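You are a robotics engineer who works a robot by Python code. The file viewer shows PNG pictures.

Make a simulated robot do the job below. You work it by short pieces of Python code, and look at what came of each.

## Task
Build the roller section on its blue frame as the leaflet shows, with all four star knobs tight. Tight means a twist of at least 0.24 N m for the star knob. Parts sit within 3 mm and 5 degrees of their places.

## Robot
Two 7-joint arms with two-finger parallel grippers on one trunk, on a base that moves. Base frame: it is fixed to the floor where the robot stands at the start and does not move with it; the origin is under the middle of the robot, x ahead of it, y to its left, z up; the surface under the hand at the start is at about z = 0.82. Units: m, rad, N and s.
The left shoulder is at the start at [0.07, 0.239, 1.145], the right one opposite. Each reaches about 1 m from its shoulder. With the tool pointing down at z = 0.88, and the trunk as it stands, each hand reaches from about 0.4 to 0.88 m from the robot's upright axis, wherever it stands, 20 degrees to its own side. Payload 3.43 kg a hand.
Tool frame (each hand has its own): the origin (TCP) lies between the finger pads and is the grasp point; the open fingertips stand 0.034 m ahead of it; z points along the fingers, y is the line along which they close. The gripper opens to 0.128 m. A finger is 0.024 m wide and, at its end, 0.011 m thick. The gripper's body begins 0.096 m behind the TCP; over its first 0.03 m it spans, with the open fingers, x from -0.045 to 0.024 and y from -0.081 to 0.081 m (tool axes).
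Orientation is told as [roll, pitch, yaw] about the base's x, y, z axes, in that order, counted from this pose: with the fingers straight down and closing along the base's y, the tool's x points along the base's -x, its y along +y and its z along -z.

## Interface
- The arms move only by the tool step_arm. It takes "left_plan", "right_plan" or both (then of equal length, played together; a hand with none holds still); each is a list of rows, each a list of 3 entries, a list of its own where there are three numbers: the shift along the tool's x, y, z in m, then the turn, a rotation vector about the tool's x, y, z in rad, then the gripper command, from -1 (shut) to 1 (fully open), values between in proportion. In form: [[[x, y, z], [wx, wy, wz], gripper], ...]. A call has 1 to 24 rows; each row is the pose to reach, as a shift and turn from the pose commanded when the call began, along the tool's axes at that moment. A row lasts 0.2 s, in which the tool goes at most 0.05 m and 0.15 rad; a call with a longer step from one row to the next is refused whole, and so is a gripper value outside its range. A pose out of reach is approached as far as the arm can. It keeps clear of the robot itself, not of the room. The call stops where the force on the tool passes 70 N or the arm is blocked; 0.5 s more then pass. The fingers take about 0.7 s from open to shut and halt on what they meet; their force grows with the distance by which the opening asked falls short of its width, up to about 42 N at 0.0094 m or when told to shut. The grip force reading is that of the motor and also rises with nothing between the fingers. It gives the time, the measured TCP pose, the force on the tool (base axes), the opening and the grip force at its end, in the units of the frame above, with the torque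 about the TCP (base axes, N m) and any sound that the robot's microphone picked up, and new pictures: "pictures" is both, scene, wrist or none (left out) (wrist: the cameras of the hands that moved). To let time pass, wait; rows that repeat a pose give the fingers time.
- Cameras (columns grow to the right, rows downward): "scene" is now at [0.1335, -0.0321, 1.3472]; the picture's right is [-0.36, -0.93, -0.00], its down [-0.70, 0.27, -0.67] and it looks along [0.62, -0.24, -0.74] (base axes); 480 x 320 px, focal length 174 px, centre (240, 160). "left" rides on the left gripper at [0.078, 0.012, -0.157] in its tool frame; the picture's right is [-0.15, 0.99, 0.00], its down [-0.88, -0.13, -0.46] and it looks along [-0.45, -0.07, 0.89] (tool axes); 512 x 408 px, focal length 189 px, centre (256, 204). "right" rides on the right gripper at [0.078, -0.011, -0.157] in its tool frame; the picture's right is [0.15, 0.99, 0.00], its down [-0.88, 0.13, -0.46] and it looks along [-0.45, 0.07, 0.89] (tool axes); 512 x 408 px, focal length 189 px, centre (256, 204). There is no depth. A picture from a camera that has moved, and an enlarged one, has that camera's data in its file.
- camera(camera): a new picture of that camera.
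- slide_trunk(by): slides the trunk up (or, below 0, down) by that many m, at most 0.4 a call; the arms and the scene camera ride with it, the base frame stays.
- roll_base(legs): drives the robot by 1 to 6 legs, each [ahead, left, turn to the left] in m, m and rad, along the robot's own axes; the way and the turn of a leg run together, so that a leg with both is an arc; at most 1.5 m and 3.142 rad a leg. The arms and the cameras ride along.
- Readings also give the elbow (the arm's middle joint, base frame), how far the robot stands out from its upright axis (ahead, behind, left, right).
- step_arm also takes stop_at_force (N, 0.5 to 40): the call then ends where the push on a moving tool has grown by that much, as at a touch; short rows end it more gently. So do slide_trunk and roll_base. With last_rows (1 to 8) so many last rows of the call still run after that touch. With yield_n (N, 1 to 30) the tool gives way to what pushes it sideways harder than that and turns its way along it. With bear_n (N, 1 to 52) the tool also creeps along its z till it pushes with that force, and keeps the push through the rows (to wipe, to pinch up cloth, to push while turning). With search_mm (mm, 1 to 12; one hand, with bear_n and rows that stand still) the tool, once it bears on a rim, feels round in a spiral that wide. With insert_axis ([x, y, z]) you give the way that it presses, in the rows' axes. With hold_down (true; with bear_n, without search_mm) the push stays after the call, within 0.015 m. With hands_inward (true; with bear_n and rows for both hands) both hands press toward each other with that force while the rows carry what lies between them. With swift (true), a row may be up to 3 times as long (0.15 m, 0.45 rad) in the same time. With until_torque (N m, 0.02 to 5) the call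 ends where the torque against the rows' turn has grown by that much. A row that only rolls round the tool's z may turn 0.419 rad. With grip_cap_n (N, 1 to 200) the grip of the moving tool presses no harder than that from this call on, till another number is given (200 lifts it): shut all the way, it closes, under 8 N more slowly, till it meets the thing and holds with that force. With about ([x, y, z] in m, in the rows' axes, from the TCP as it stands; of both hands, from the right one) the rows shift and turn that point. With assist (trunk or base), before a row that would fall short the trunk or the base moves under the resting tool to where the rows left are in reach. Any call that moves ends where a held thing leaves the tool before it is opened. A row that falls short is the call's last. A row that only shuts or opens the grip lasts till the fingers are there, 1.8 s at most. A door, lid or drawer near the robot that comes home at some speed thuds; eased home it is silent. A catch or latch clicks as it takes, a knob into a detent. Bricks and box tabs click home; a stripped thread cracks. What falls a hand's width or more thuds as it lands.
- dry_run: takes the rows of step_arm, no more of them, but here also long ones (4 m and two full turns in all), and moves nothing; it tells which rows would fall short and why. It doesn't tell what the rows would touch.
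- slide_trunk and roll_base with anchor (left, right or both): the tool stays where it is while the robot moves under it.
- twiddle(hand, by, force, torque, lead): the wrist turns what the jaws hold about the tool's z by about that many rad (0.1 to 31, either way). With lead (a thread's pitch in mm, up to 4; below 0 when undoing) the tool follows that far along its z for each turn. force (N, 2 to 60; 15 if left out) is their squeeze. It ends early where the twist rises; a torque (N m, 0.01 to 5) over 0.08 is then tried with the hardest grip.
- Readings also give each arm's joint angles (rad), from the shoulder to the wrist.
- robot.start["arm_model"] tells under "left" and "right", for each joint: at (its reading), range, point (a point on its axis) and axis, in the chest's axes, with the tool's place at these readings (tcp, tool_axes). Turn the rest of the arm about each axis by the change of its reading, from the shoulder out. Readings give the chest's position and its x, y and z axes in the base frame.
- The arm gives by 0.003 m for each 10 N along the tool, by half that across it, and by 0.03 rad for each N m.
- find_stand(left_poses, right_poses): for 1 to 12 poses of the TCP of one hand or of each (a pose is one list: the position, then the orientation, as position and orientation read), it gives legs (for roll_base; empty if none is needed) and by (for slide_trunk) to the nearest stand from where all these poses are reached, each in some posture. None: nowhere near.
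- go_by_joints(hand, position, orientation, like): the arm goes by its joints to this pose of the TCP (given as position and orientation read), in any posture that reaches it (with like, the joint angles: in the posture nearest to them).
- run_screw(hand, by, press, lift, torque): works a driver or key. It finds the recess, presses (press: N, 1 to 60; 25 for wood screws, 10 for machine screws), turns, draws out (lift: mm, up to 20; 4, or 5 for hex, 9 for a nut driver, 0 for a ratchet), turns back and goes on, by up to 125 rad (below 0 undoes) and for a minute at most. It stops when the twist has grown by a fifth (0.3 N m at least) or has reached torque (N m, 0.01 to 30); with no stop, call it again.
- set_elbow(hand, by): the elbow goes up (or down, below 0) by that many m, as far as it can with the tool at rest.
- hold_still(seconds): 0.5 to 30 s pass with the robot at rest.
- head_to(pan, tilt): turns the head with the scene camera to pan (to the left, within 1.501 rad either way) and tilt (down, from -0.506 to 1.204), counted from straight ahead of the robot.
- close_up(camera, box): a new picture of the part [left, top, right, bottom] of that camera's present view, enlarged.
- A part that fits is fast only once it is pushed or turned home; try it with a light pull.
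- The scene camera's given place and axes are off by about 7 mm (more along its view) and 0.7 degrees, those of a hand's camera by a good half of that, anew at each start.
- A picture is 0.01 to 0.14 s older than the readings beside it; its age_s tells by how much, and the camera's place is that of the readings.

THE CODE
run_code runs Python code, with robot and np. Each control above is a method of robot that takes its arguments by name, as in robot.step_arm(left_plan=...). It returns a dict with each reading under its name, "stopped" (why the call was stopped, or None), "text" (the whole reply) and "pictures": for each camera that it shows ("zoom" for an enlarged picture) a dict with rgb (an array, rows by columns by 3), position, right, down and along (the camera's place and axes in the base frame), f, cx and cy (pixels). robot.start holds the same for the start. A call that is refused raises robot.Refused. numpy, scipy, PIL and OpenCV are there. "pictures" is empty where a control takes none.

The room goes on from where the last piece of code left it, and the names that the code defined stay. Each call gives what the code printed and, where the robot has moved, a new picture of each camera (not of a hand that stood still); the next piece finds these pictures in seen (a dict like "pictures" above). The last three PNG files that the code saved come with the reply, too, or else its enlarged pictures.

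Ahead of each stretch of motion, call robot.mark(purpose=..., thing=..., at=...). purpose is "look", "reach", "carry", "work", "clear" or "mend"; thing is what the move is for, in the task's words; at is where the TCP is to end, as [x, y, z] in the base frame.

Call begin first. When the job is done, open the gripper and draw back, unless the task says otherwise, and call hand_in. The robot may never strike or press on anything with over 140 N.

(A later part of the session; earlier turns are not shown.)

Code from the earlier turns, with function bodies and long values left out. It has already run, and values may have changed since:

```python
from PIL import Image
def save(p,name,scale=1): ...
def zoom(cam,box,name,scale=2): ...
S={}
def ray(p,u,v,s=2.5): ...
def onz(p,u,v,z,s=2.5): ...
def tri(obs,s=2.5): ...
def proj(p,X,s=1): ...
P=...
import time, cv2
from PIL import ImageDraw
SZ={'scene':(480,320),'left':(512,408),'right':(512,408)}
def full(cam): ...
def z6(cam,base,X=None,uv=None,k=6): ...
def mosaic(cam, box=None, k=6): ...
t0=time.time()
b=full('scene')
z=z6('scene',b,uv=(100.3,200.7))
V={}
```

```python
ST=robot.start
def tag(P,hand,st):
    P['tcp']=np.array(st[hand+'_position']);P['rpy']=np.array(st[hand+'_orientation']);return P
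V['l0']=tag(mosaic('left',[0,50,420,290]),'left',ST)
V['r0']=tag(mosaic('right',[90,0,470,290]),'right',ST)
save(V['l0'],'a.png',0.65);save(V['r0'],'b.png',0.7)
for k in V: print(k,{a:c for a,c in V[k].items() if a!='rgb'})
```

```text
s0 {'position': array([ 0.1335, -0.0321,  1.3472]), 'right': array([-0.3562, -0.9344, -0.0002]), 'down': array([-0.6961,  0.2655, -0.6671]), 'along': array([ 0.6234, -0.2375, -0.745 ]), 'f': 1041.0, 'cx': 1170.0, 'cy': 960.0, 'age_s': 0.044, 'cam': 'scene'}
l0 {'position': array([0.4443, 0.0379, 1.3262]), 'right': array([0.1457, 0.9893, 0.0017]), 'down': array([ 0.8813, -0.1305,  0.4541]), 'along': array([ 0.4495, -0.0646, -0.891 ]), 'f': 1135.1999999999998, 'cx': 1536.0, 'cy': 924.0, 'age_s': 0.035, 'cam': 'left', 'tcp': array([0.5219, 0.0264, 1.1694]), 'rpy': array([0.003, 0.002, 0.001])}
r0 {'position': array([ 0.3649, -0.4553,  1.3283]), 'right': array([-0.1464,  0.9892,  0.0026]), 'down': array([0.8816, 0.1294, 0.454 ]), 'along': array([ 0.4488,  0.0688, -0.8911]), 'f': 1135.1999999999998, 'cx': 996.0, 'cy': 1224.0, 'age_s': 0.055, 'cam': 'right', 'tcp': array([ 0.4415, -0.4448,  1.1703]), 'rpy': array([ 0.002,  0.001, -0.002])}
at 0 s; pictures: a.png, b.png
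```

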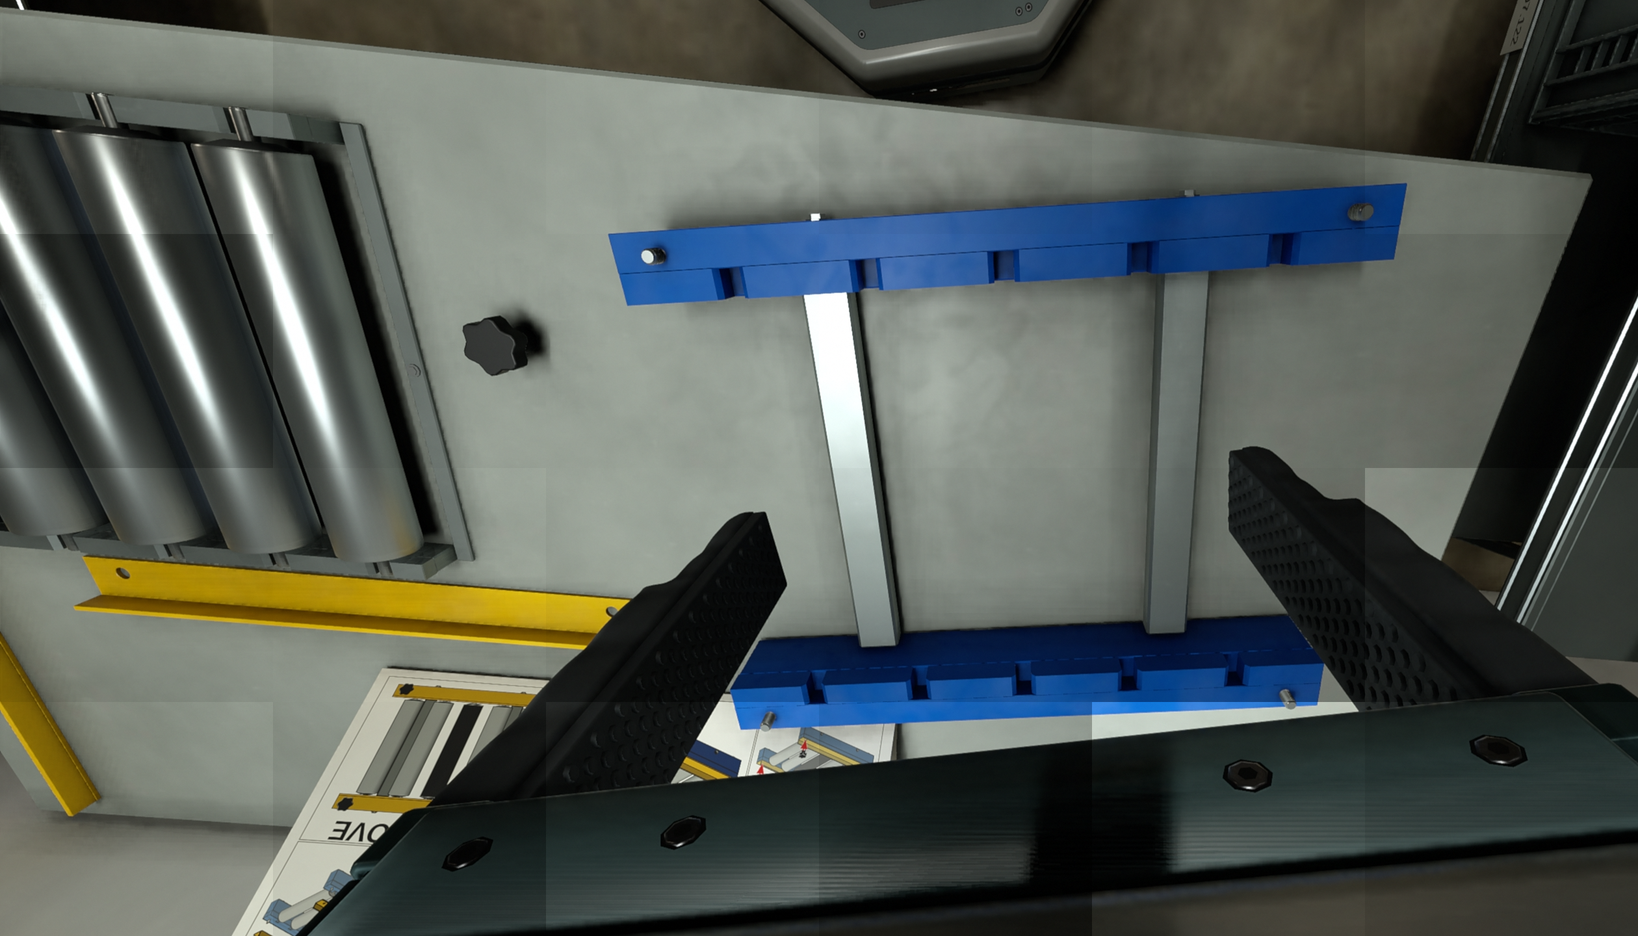

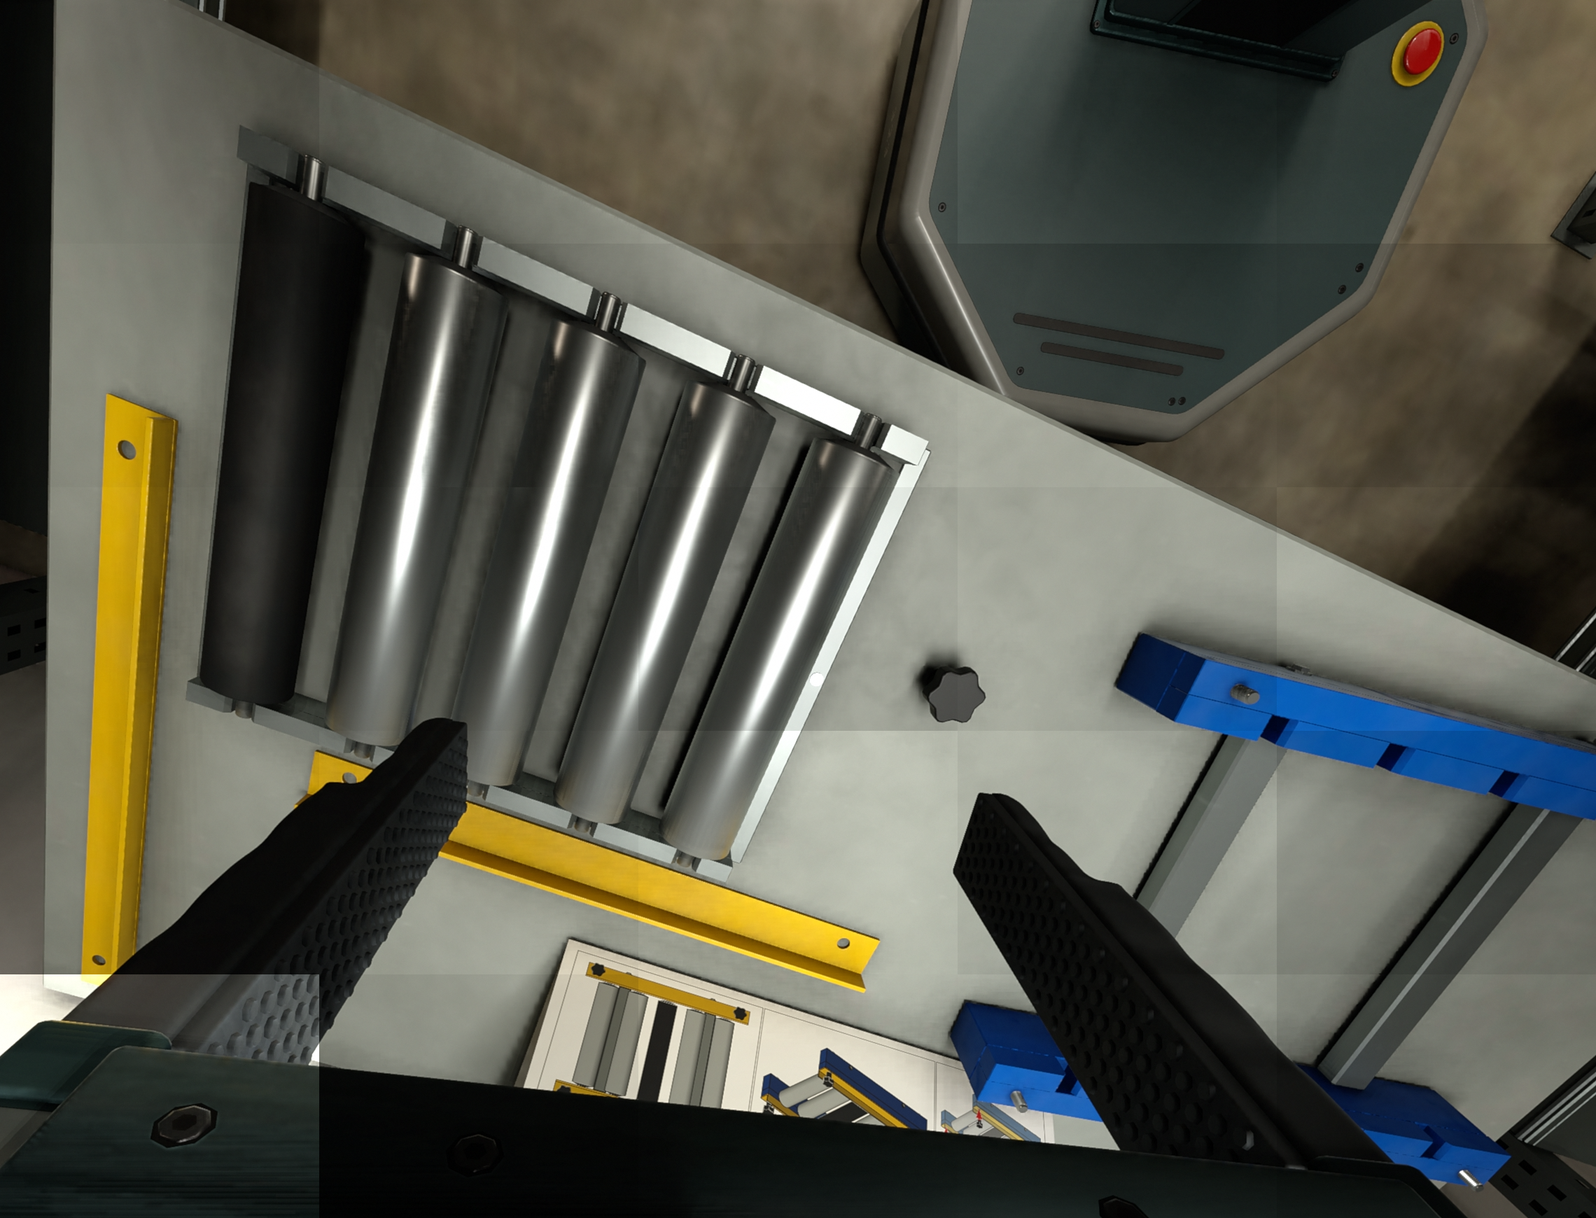

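```python
def sheet(P,pts,name,R=20,k=6,cols=6,gain=1.0):
    im=P['rgb'];n=len(pts);rows=(n+cols-1)//cols;T=2*R*k
    out=Image.new('RGB',(cols*(T+4),rows*(T+4)),'white');d=ImageDraw.Draw(out)
    for i,(nm,(u,v)) in enumerate(pts.items()):
        M=np.array([[k,0,T/2-k*u+0.5*k-0.5],[0,k,T/2-k*v+0.5*k-0.5]],float)
        c=cv2.warpAffine(im,M,(T,T),flags=cv2.INTER_CUBIC).astype(float)
        hi=np.percentile(c,99); c=np.clip(255*(np.clip(c,0,None)/max(hi,30))**0.75*0.95,0,255).astype(np.uint8)
        x,y=(i%cols)*(T+4),(i//cols)*(T+4)
        out.paste(Image.fromarray(c),(x,y))
        cx,cy=x+T/2,y+T/2
        for a,b in((5,14),(-5,-14)):
            d.line([cx+a,cy,cx+b,cy],fill='red');d.line([cx,cy+a,cx,cy+b],fill='red')
        d.point([cx,cy],fill='red')
        d.text((x+3,y+3),nm,fill='magenta')
    out.save(name)
def sc(d,s): return {k:np.array(v,float)/s for k,v in d.items()}
O={}
O['s0']=sc(dict(NLo=(214,906),NLi=(225,856),NRi=(827,715),NRo=(842,750),FLi=(290,602),FLo=(296,577),FRo=(744,502),FRi=(751,523),FRi_b=(754,574),NRo_b=(839,800),NLo_b=(277,946),FLi_b=(332,656),sNL=(247,870),sNR=(805,734),sFL=(317,570),sFR=(721,502),k0=(939,694),Ah1=(861,574),Ac1=(840,585),At1=(836,549),At2=(1200,516),Bc1=(1420,641),Bt2=(1193,411),tc1=(1058,818),tc2=(960,589),tb=(1007,687),lfBR=(1013,520),lf1=(992,507),lf2=(893,514),lf3=(991,421)),0.7)
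O['l0']=sc(dict(NRo=(609,234),NRi=(627,305),NLo=(1407,183),NLi=(1394,259),FRi=(731,689),FRo=(742,729),FLi=(1323,664),FLo=(1317,705),FRi_b=(760,640),sNR=(649,257),sNL=(1365,211),sFR=(766,725),sFL=(1290,703),k0=(489,346),Ah1=(612,611),Ah2=(123,573),Ac2=(83,556),At2=(75,606),Bt2=(70,815),tc1=(363,125),tc2=(472,559),tb=(416,370),lfBR=(386,670),lf1=(406,689),lf3=(345,804)),0.65)
O['r0']=sc(dict(NRo=(1205,657),NRi=(1174,721),FRi=(992,1064),FRo=(974,1101),FLi=(1510,1157),FRi_b=(966,1001),NRo_b=(1141,633),sNR=(1251,696),sFR=(1021,1107),sFL=(1476,1183),k0=(957,696),Ah1=(843,943),Ac1=(880,938),At1=(865,991),Ah2=(349,778),Ac2=(315,751),Bc1=(107,394),Bh1=(127,449),Bh2=(98,960),Bt1=(177,420),tc1=(930,451),tc2=(741,862),tb=(817,680),lfBR=(569,938),lf1=(598,969),lf2=(740,1013)),0.7)
sheet(V['s0'],O['s0'],'a.png');sheet(V['l0'],O['l0'],'b.png');sheet(V['r0'],O['r0'],'c.png')
```

```text
at 0 s; pictures: a.png, b.png, c.png
```

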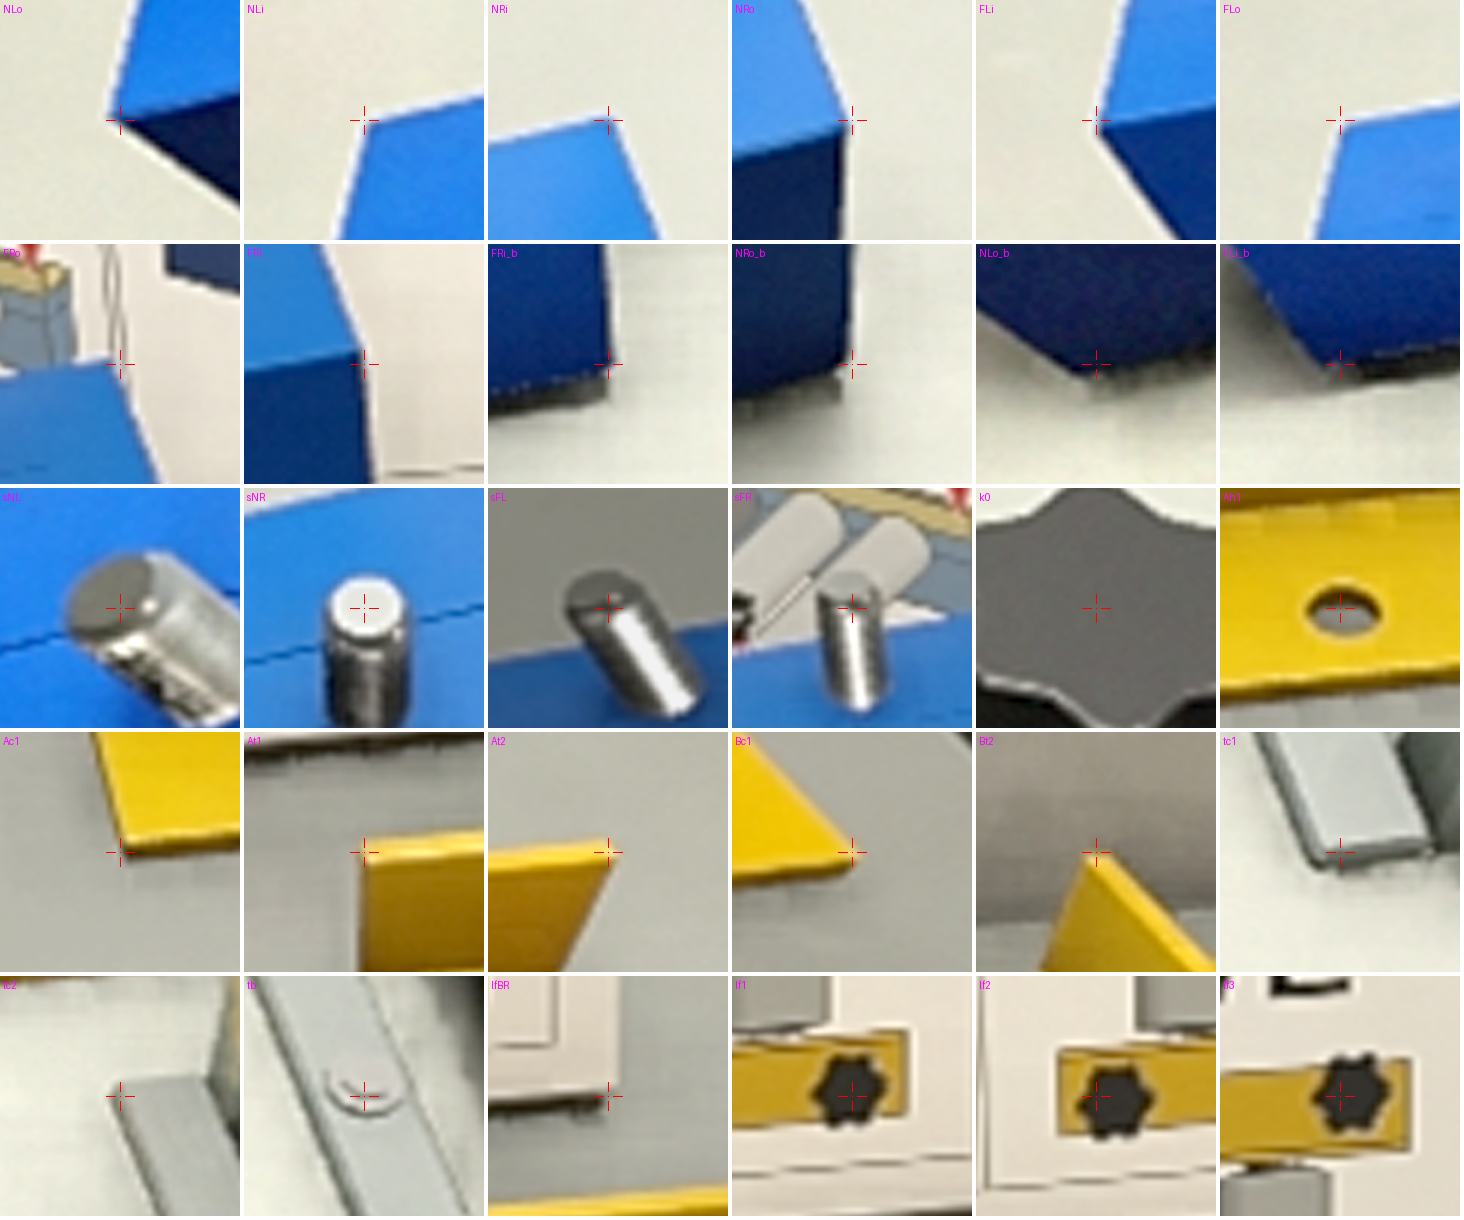

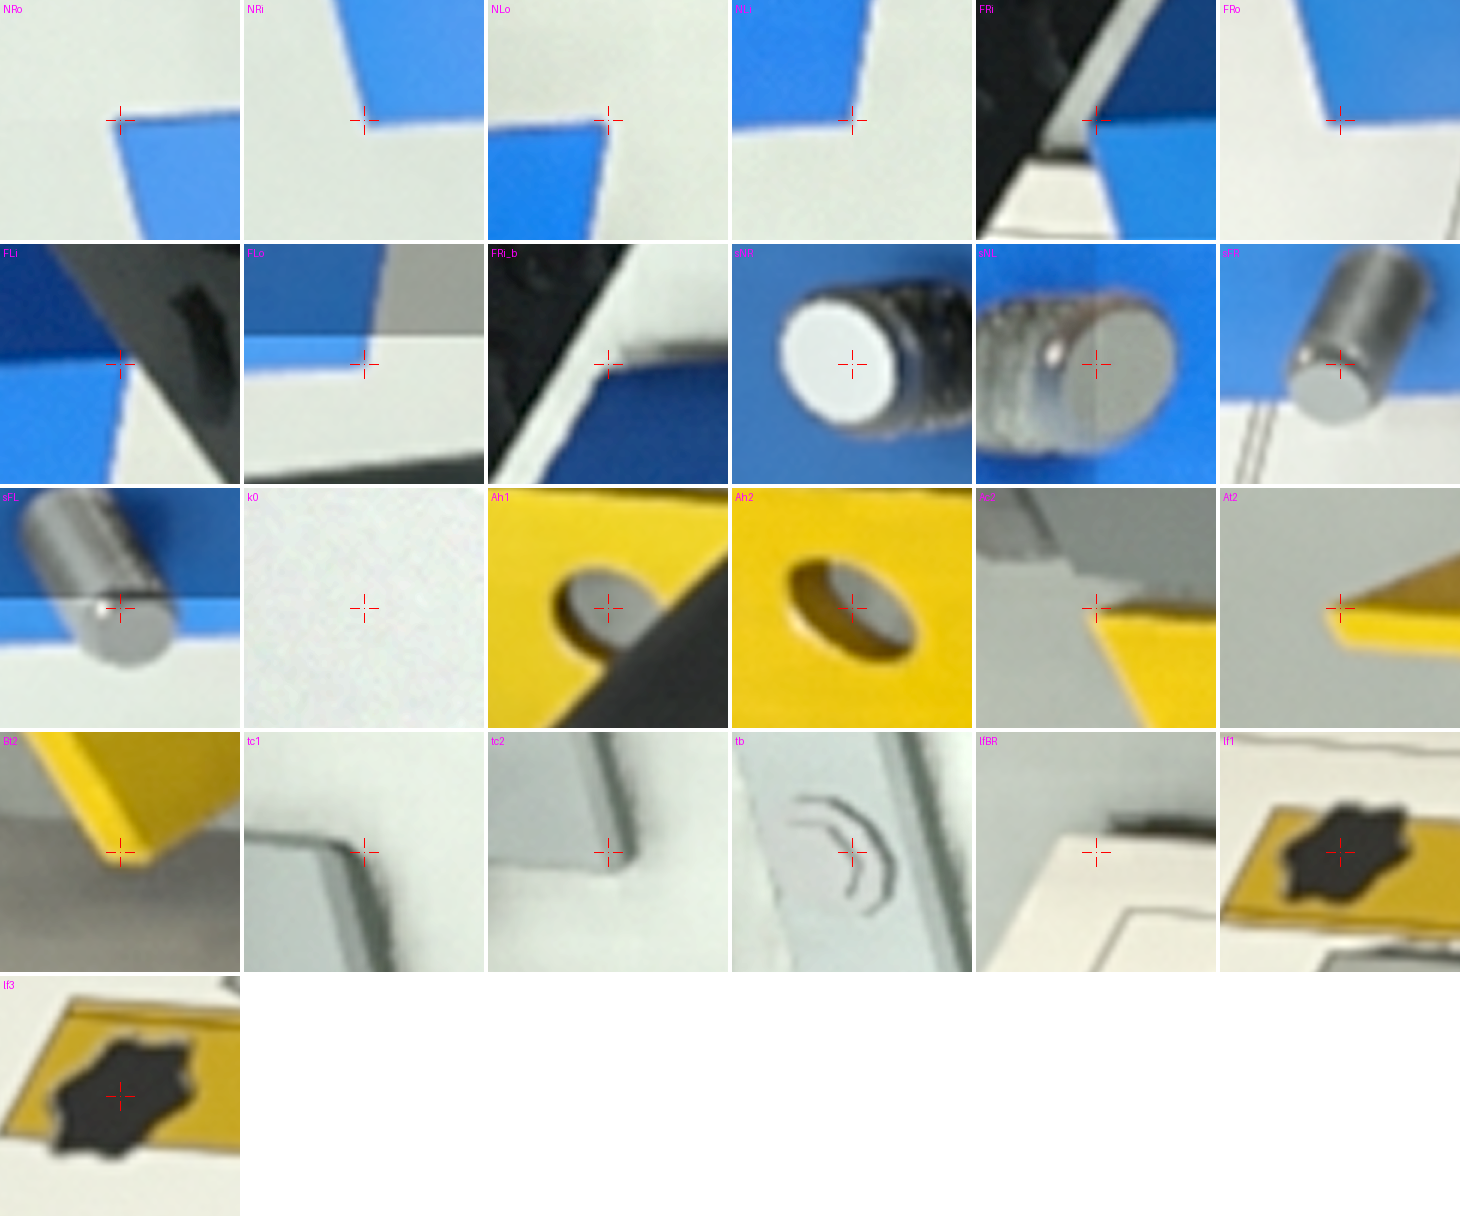

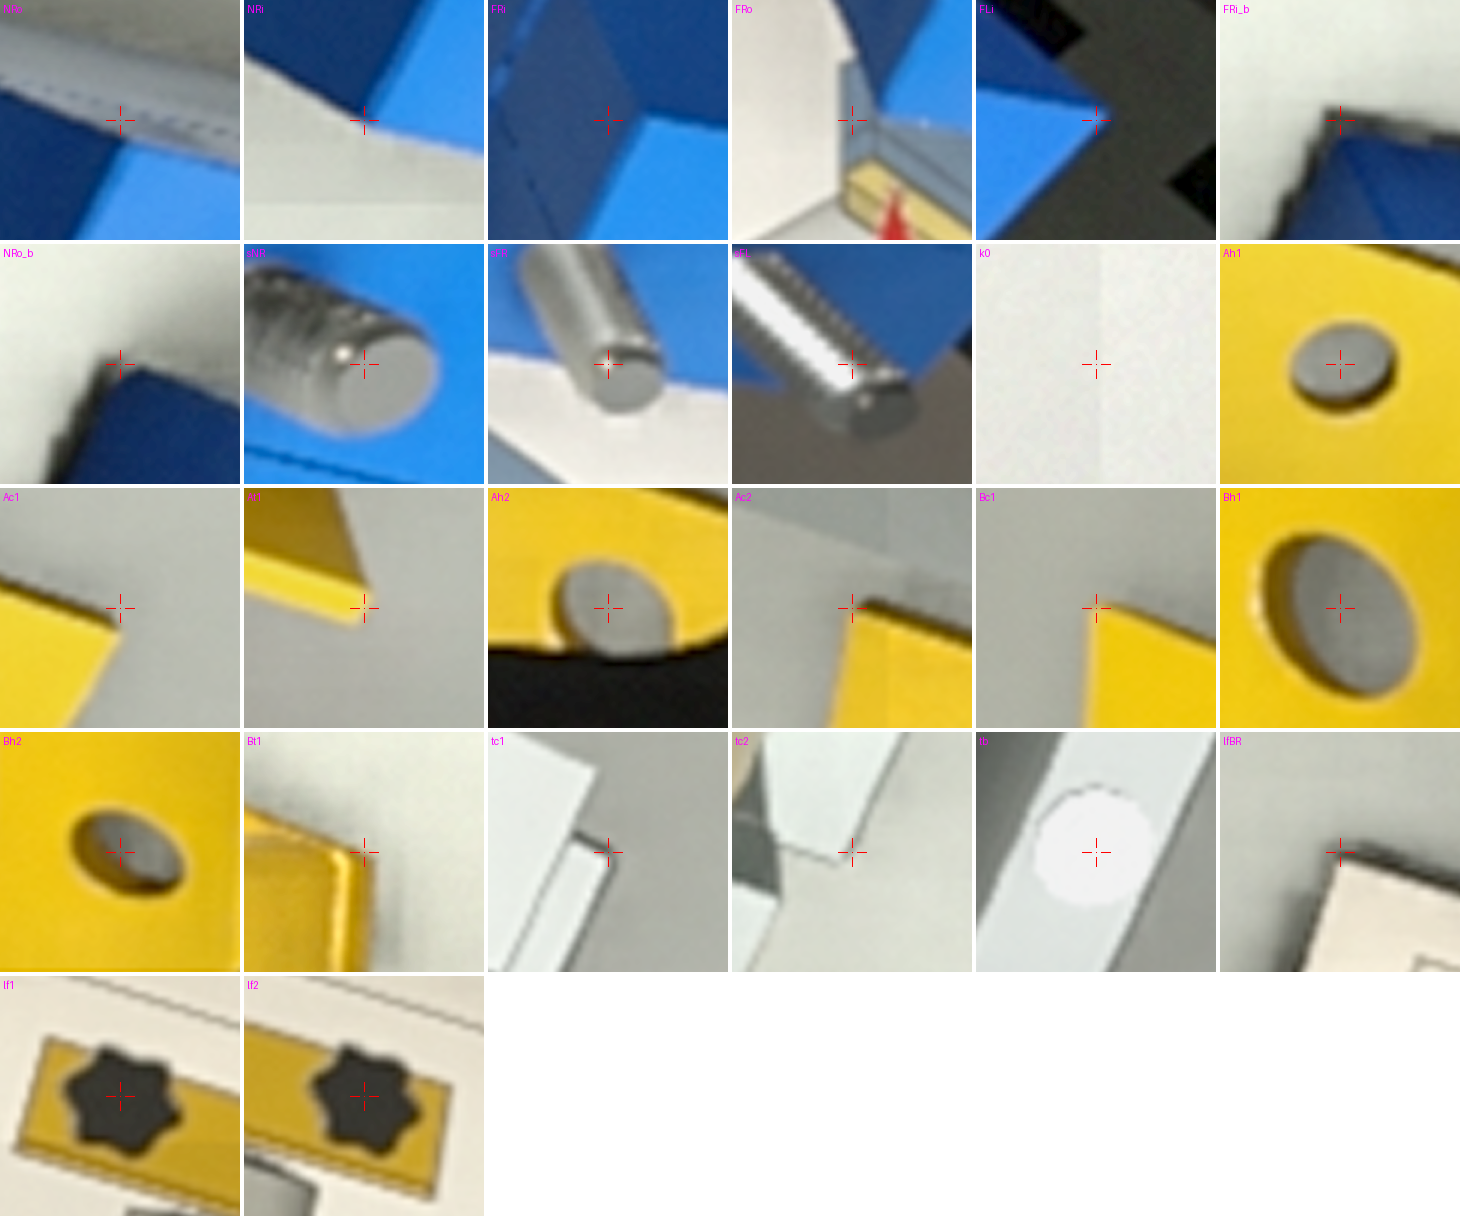

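```python
from scipy.optimize import least_squares
from scipy.spatial.transform import Rotation as Rot
def fix(pts,corr,R=20,k=6,cols=6):
    T=2*R*k;out={}
    for i,(nm,uv) in enumerate(pts.items()):
        if nm in corr:
            c=np.array([(i%cols)*(T+4)+T/2,(i//cols)*(T+4)+T/2])
            d=(np.array(corr[nm])+0.5-c)/k
            assert np.abs(d).max()<R,(nm,d)
            out[nm]=np.array(uv)+d
    return out
OB={}
OB['s0']=fix(O['s0'],dict(NLo=(113,120),NLi=(369,124),NRi=(612,117),NRo=(847,122),FLi=(1099,129),FLo=(1343,127),FRo=(114,359),FRi=(361,350),FRi_b=(608,372),NRo_b=(846,367),NLo_b=(1085,378),FLi_b=(1337,366),sNL=(110,597),sNR=(366,605),sFL=(603,589),sFR=(849,587),Ah1=(1344,611),Ac1=(123,843),At1=(362,854),At2=(614,850),Bc1=(860,858),Bt2=(1095,854),tb=(363,1088),lfBR=(615,1090),lf1=(849,1091),lf2=(1115,1102),lf3=(1351,1092)))
OB['l0']=fix(O['l0'],dict(NRo=(113,122),NRi=(368,127),NLo=(609,123),NLi=(855,126),FRi=(1089,124),FRo=(1330,127),FLi=(130,357),FLo=(366,368),FRi_b=(606,372),sNR=(837,362),sNL=(1119,369),sFR=(1330,393),sFL=(128,635),Ah1=(610,617),Ah2=(852,610),Ac2=(1088,613),At2=(1332,630),Bt2=(126,862),tb=(832,858),lfBR=(1062,835),lf1=(1346,853),lf3=(122,1098)))
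OB['r0']=fix(O['r0'],dict(NRo=(124,141),NRi=(371,124),FRi=(643,115),FRo=(880,117),FLi=(1106,115),FRi_b=(1341,128),NRo_b=(127,366),sNR=(389,381),sFR=(626,388),sFL=(880,417),Ah1=(1343,368),Ac1=(122,629),At1=(367,610),Ah2=(612,612),Ac2=(852,610),Bc1=(1094,603),Bh1=(1339,615),Bh2=(127,853),tb=(1094,848),lfBR=(1341,858),lf1=(122,1101),lf2=(365,1100)))
CAL={c:np.zeros(6) for c in SZ}
def cal(P,c=None,extra=None):
    if c is None: c=CAL[P['cam']]
    R=np.stack([P['right'],P['down'],P['along']],1)
    U,_,Vt=np.linalg.svd(R);R=U@Vt
    pos=np.array(P['position'])+R@c[:3];R2=R@Rot.from_rotvec(c[3:]).as_matrix()
    if extra is not None:
        pos=pos+extra[:3];R2=Rot.from_rotvec(extra[3:]).as_matrix()@R2
    Q=dict(P);Q['position']=pos;Q['right'],Q['down'],Q['along']=R2.T
    return Q
def framepts(p):
    x,y,yaw,zt,L,Wi,Wo,sx,sy,sh,H=p
    a=np.array([np.cos(yaw),np.sin(yaw),0]);b=np.array([-np.sin(yaw),np.cos(yaw),0]);c=np.array([x,y,zt]);ez=np.array([0,0,1.])
    D={}
    for n,s in(('N',-1),('F',1)):
        for m,t in(('L',1),('R',-1)):
            for q,w in(('i',Wi),('o',Wo)):
                D[n+m+q]=c+a*s*w/2+b*t*L/2; D[n+m+q+'_b']=D[n+m+q]-H*ez
            D['s'+n+m]=c+a*s*sx/2+b*t*sy/2+sh*ez
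    return D
FP=np.array([0.585,0.03,-0.074,0.9,0.41,0.255,0.325,0.295,0.37,0.015,0.07])
def BA(verbose=True,pose_sig=(0.0003,0.001)):
    global FP,PT,EX
    fn=set(framepts(FP))
    cnt={}
    for v in OB:
        for n in OB[v]: cnt.setdefault(n,[]).append(v)
    free=[n for n in cnt if n not in fn and len(cnt[n])>1]
    X0=[tri([(cal(V[v]),*OB[v][n]) for v in cnt[n]],s=1)[0] for n in free]
    views=list(OB);cams=list(SZ)
    x0=np.concatenate([np.concatenate([CAL[c] for c in cams]),FP,np.zeros(6*len(views)),np.ravel(X0)])
    def unpack(x):
        C={c:x[6*i:6*i+6] for i,c in enumerate(cams)};fp=x[18:29];E=x[29:29+6*len(views)].reshape(-1,6)
        D=framepts(fp);D.update(dict(zip(free,x[29+6*len(views):].reshape(-1,3))));return C,fp,E,D
    def res(x,det=False):
        C,fp,E,D=unpack(x);r=[];dd={}
        for i,v in enumerate(views):
            Q=cal(V[v],C[V[v]['cam']],E[i])
            ns=[n for n in OB[v] if n in D]
            e=proj(Q,np.array([D[n] for n in ns]))-np.array([OB[v][n] for n in ns])
            r.append(e.ravel()/0.7);dd[v]=dict(zip(ns,e))
            r.append(E[i,:3]/pose_sig[0]);r.append(E[i,3:]/pose_sig[1])
        for c in cams:
            s=(0.005,0.008) if c=='scene' else (0.003,0.005)
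            r.append(C[c][:3]/s[0]);r.append(C[c][3:]/s[1])
        r.append(np.ravel(EXTRA(C,D)))
        return dd if det else np.concatenate(r)
    s=least_squares(res,x0,loss='soft_l1',f_scale=2,x_scale=0.001)
    C,FP,E,PT=unpack(s.x);CAL.update(C);EX=dict(zip(views,E))
    sd=np.sqrt(np.diag(np.linalg.pinv(s.jac.T@s.jac)))
    if verbose:
        for i,c in enumerate(cams): print(c,CAL[c]*1000,'sd',(sd[6*i:6*i+6]*1000).round(1))
        print('FP',FP,'\nsd',sd[18:29])
        for v,d in res(s.x,True).items():
            print(v,'rms',round(float(np.sqrt(np.mean(np.array(list(d.values()))**2))),2),{n:e.round(1).tolist() for n,e in d.items() if np.abs(e).max()>1.5},'EX',(EX[v]*1000).round(1))
        for n in free: print(n,PT[n])
EXTRA=lambda C,D:[]
BA()
```

```text
scene [ 0.6762  0.1736  7.7123 -5.6256 12.4101  3.0595] sd [2.3 2.7 2.9 1.4 2.7 2.9]
left [  1.1935   2.4272  -5.04    -6.3181  -0.9628 -12.4555] sd [2.7 2.4 2.5 1.5 2.  3.4]
right [-0.1414 -3.1305  1.782  -4.5631  0.4562  2.2481] sd [2.9 2.5 2.5 1.7 2.  3.3]
FP [ 0.6019  0.0261 -0.0792  0.8979  0.4156  0.2542  0.3246  0.3017  0.3667  0.015   0.0697] 
sd [0.0031 0.0028 0.0037 0.0041 0.0033 0.002  0.0026 0.0024 0.0029 0.0002 0.0006]
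s0 rms 0.6 {'NLo_b': [-1.6, 0.2], 'FLi_b': [-2.9, 0.8]} EX [ 0.  -0.  -0.  -0.   0.1 -0.1]
l0 rms 0.4 {'FRi_b': [-1.1, -1.5]} EX [ 0.   0.   0.  -0.2 -0.2  0.3]
r0 rms 0.35 {} EX [-0.  -0.  -0.   0.1 -0.2 -0.1]
Ah1 [ 0.6731 -0.2979  0.8275]
Ac1 [ 0.6669 -0.2711  0.8273]
At1 [ 0.6996 -0.2784  0.8474]
At2 [ 0.6079 -0.6852  0.8466]
Bc1 [ 0.3833 -0.7735  0.8269]
Bt2 [ 0.7959 -0.8333  0.8476]
tb [ 0.4806 -0.3602  0.8283]
lfBR [ 0.6969 -0.5008  0.8293]
lf1 [ 0.711  -0.4764  0.8437]
lf2 [ 0.7361 -0.3662  0.8437]
lf3 [ 0.7559 -0.4863  0.9245]
Ah2 [ 0.5917 -0.6557  0.827 ]
Ac2 [ 0.5751 -0.677   0.8272]
at 0 s; pictures: none, as the robot has not moved
```

```python
R0=np.diag([-1.,1,-1])
def Rtool(rpy): return Rot.from_euler('xyz',rpy).as_matrix()@R0
def rpy_of(R): return Rot.from_matrix(R@R0.T).as_euler('xyz')
def show(P,box,name,k=2,pts=None,lines=None,gamma=0.7,grid=None):
    l,t,r,b=[int(x) for x in box]
    M=np.array([[k,0,-k*l+0.5*k-0.5],[0,k,-k*t+0.5*k-0.5]],float)
    c=cv2.warpAffine(P['rgb'],M,(int((r-l)*k),int((b-t)*k)),flags=cv2.INTER_CUBIC if k>=1 else cv2.INTER_AREA)
    c=(255*(c/255.)**gamma).astype(np.uint8);im=Image.fromarray(c);d=ImageDraw.Draw(im)
    Q=cal(P)
    if pts is not None:
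        for X in pts:
            u=(proj(Q,X)-[l,t])*k;d.ellipse([u[0]-2,u[1]-2,u[0]+2,u[1]+2],outline='red')
    for ln in lines or []:
        u=(proj(Q,np.array(ln))-[l,t])*k;d.line([tuple(a) for a in u],fill='red')
    if name: im.save(name)
    return im
def tipbox(st,hand):
    p=np.array(st[hand+'_position']);R=Rtool(st[hand+'_orientation']);g=st[hand+'_finger_gap']/2;L=[]
    for s in(1,-1):
        L.append([p+R@np.array(q) for q in([-.012,s*g,.0],[-.012,s*g,.034],[.012,s*g,.034],[.012,s*g,0])])
        L.append([p+R@np.array(q) for q in([-.012,s*g,.034],[-.012,s*(g+.011),.034],[.012,s*(g+.011),.034],[.012,s*g,.034])])
    return L
def cat(ims,name,cols=2):
    w=max(i.width for i in ims);h=max(i.height for i in ims);rows=(len(ims)+cols-1)//cols
    o=Image.new('RGB',(w*cols,h*rows),'white')
    for i,m in enumerate(ims): o.paste(m,((i%cols)*w,(i//cols)*h))
    o.save(name)
def around(P,X,R,k,**kw):
    u=np.round(proj(cal(P),X)); return show(P,[u[0]-R,u[1]-R,u[0]+R,u[1]+R],None,k=k,**kw)
def tips(st,hand):
    p=np.array(st[hand+'_position']);R=Rtool(st[hand+'_orientation']);g=st[hand+'_finger_gap']/2
    return [p+R@np.array([0,s*g,.03]) for s in(1,-1)]
cat([around(V['s0'],X,60,5,lines=tipbox(ST,h),gamma=.5) for h in('left','right') for X in tips(ST,h)],'a.png')
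cat([around(V[v],X,120,2.5,lines=tipbox(ST,h),gamma=.5) for v,h in(('l0','left'),('r0','right')) for X in tips(ST,h)],'b.png')
```

```text
at 0 s; pictures: a.png, b.png
```

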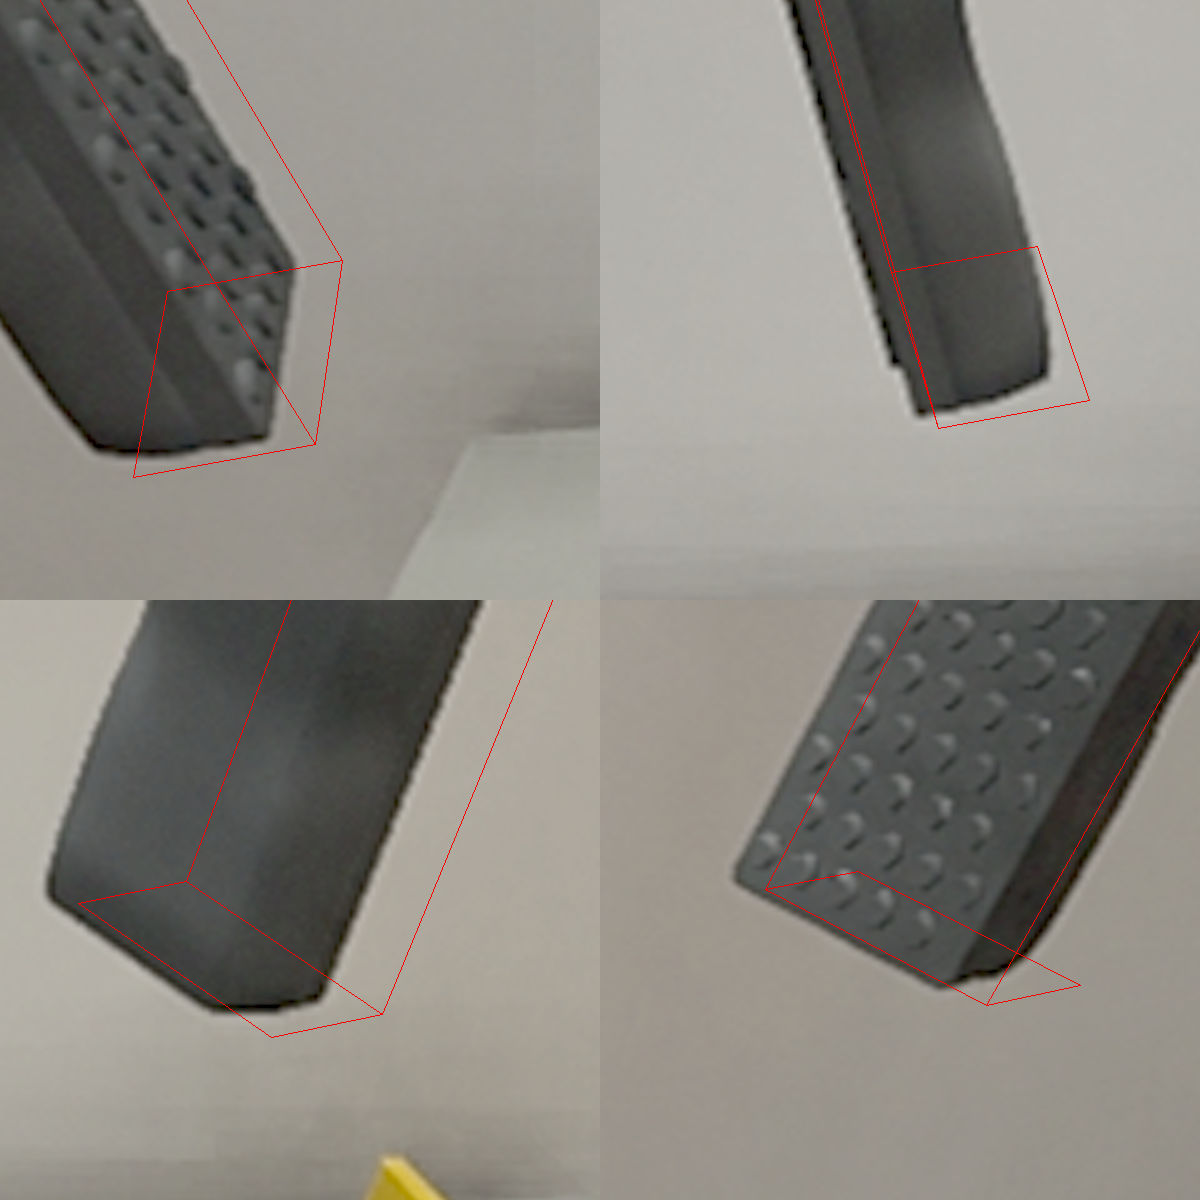

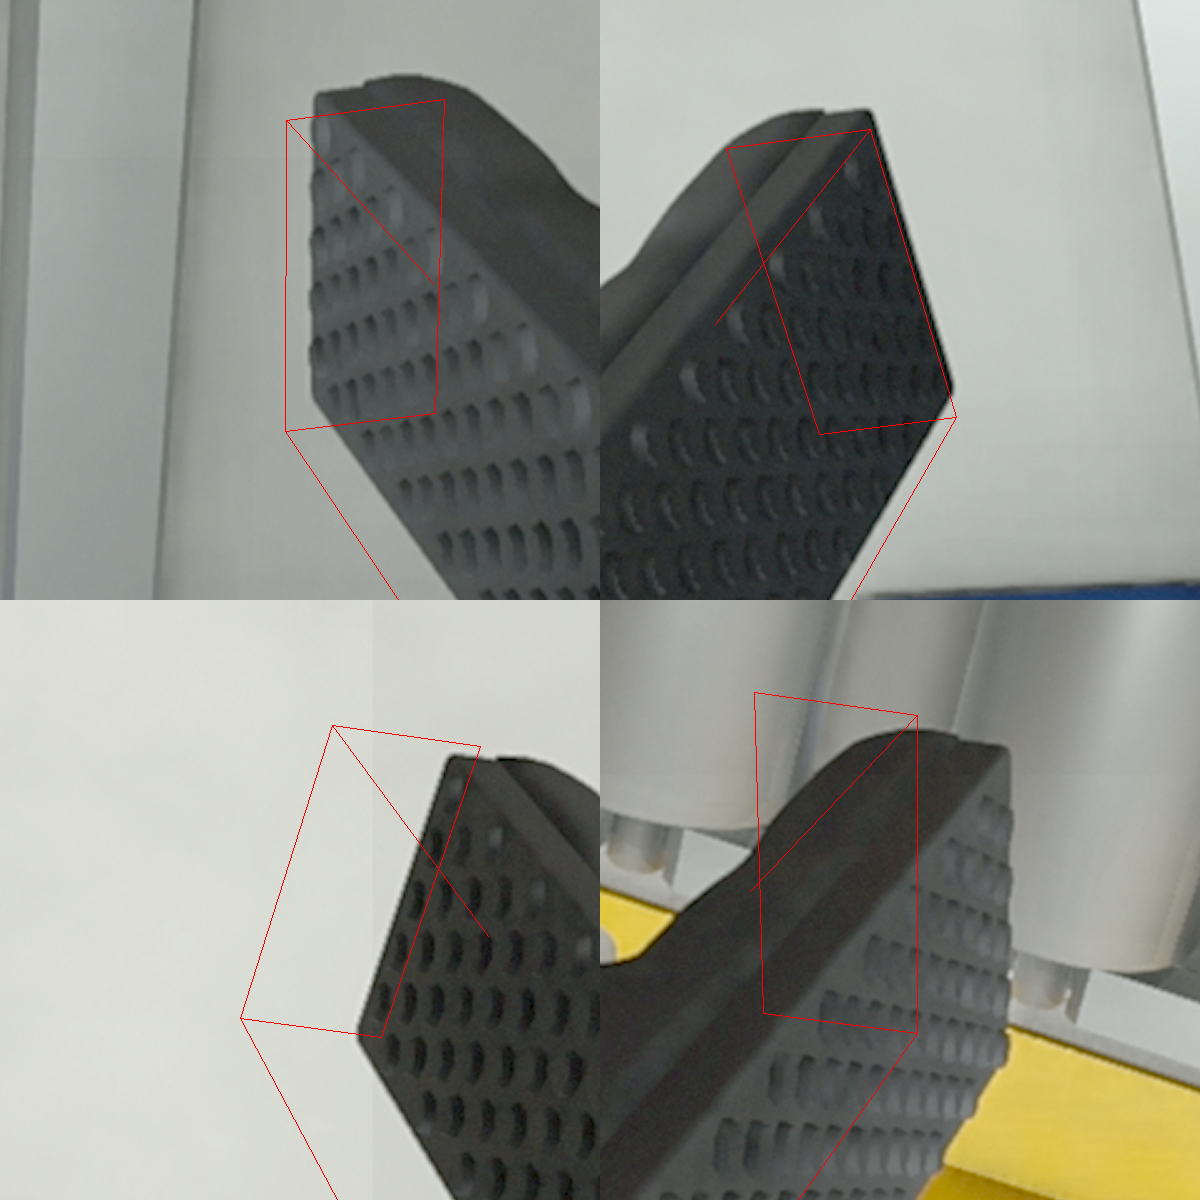

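```python
def unaround(P,X,R,k,xy,tile,cols=2):
    u=np.round(proj(cal(P),X));T=int(2*R*k)
    return u-R+(np.array(xy)+0.5-np.array([(tile%cols)*T,(tile//cols)*T]))/k
TO=[]  # (view, hand, state, kind, sx, sy, uv)
tl,tr=tips(ST,'left'),tips(ST,'right')
for hand,X,tile,sy,sx,xy in[('left',tl[0],0,1,1,(268,437)),('left',tl[0],0,1,-1,(296,265)),('left',tl[1],1,-1,1,(917,416)),('right',tr[0],2,1,1,(323,999)),('right',tr[1],3,-1,-1,(733,880)),('right',tr[1],3,-1,1,(943,990))]:
    TO.append(('s0',hand,ST,'tip',sx,sy,unaround(V['s0'],X,60,5,xy,tile)))
for v,hand,X,tile,sy,sx,xy in[('l0','left',tl[0],0,1,1,(314,93)),('l0','left',tl[0],0,1,-1,(312,395)),('l0','left',tl[1],1,-1,1,(871,109)),('l0','left',tl[1],1,-1,-1,(954,392)),('r0','right',tr[0],2,1,1,(450,754)),('r0','right',tr[0],2,1,-1,(357,1037)),('r0','right',tr[1],3,-1,1,(1008,746)),('r0','right',tr[1],3,-1,-1,(1006,1062))]:
    TO.append((v,hand,ST,'tip',sx,sy,unaround(V[v],X,120,2.5,xy,tile)))
V['l0b']=tag(mosaic('left',[90,230,420,300]),'left',ST)
V['r0b']=tag(mosaic('right',[100,240,450,320]),'right',ST)
a=show(V['l0b'],[0,0,1980,420],None,k=0.75,gamma=.5);b=show(V['r0b'],[0,0,2100,480],None,k=0.75,gamma=.5)
cat([a,b],'a.png',1)
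cat([show(V['s0'],[100,130,700,240],None,k=2.5,gamma=.5),show(V['s0'],[1850,50,2250,160],None,k=3.75,gamma=.45)],'b.png',1)
```

```text
at 0 s; pictures: a.png, b.png
```

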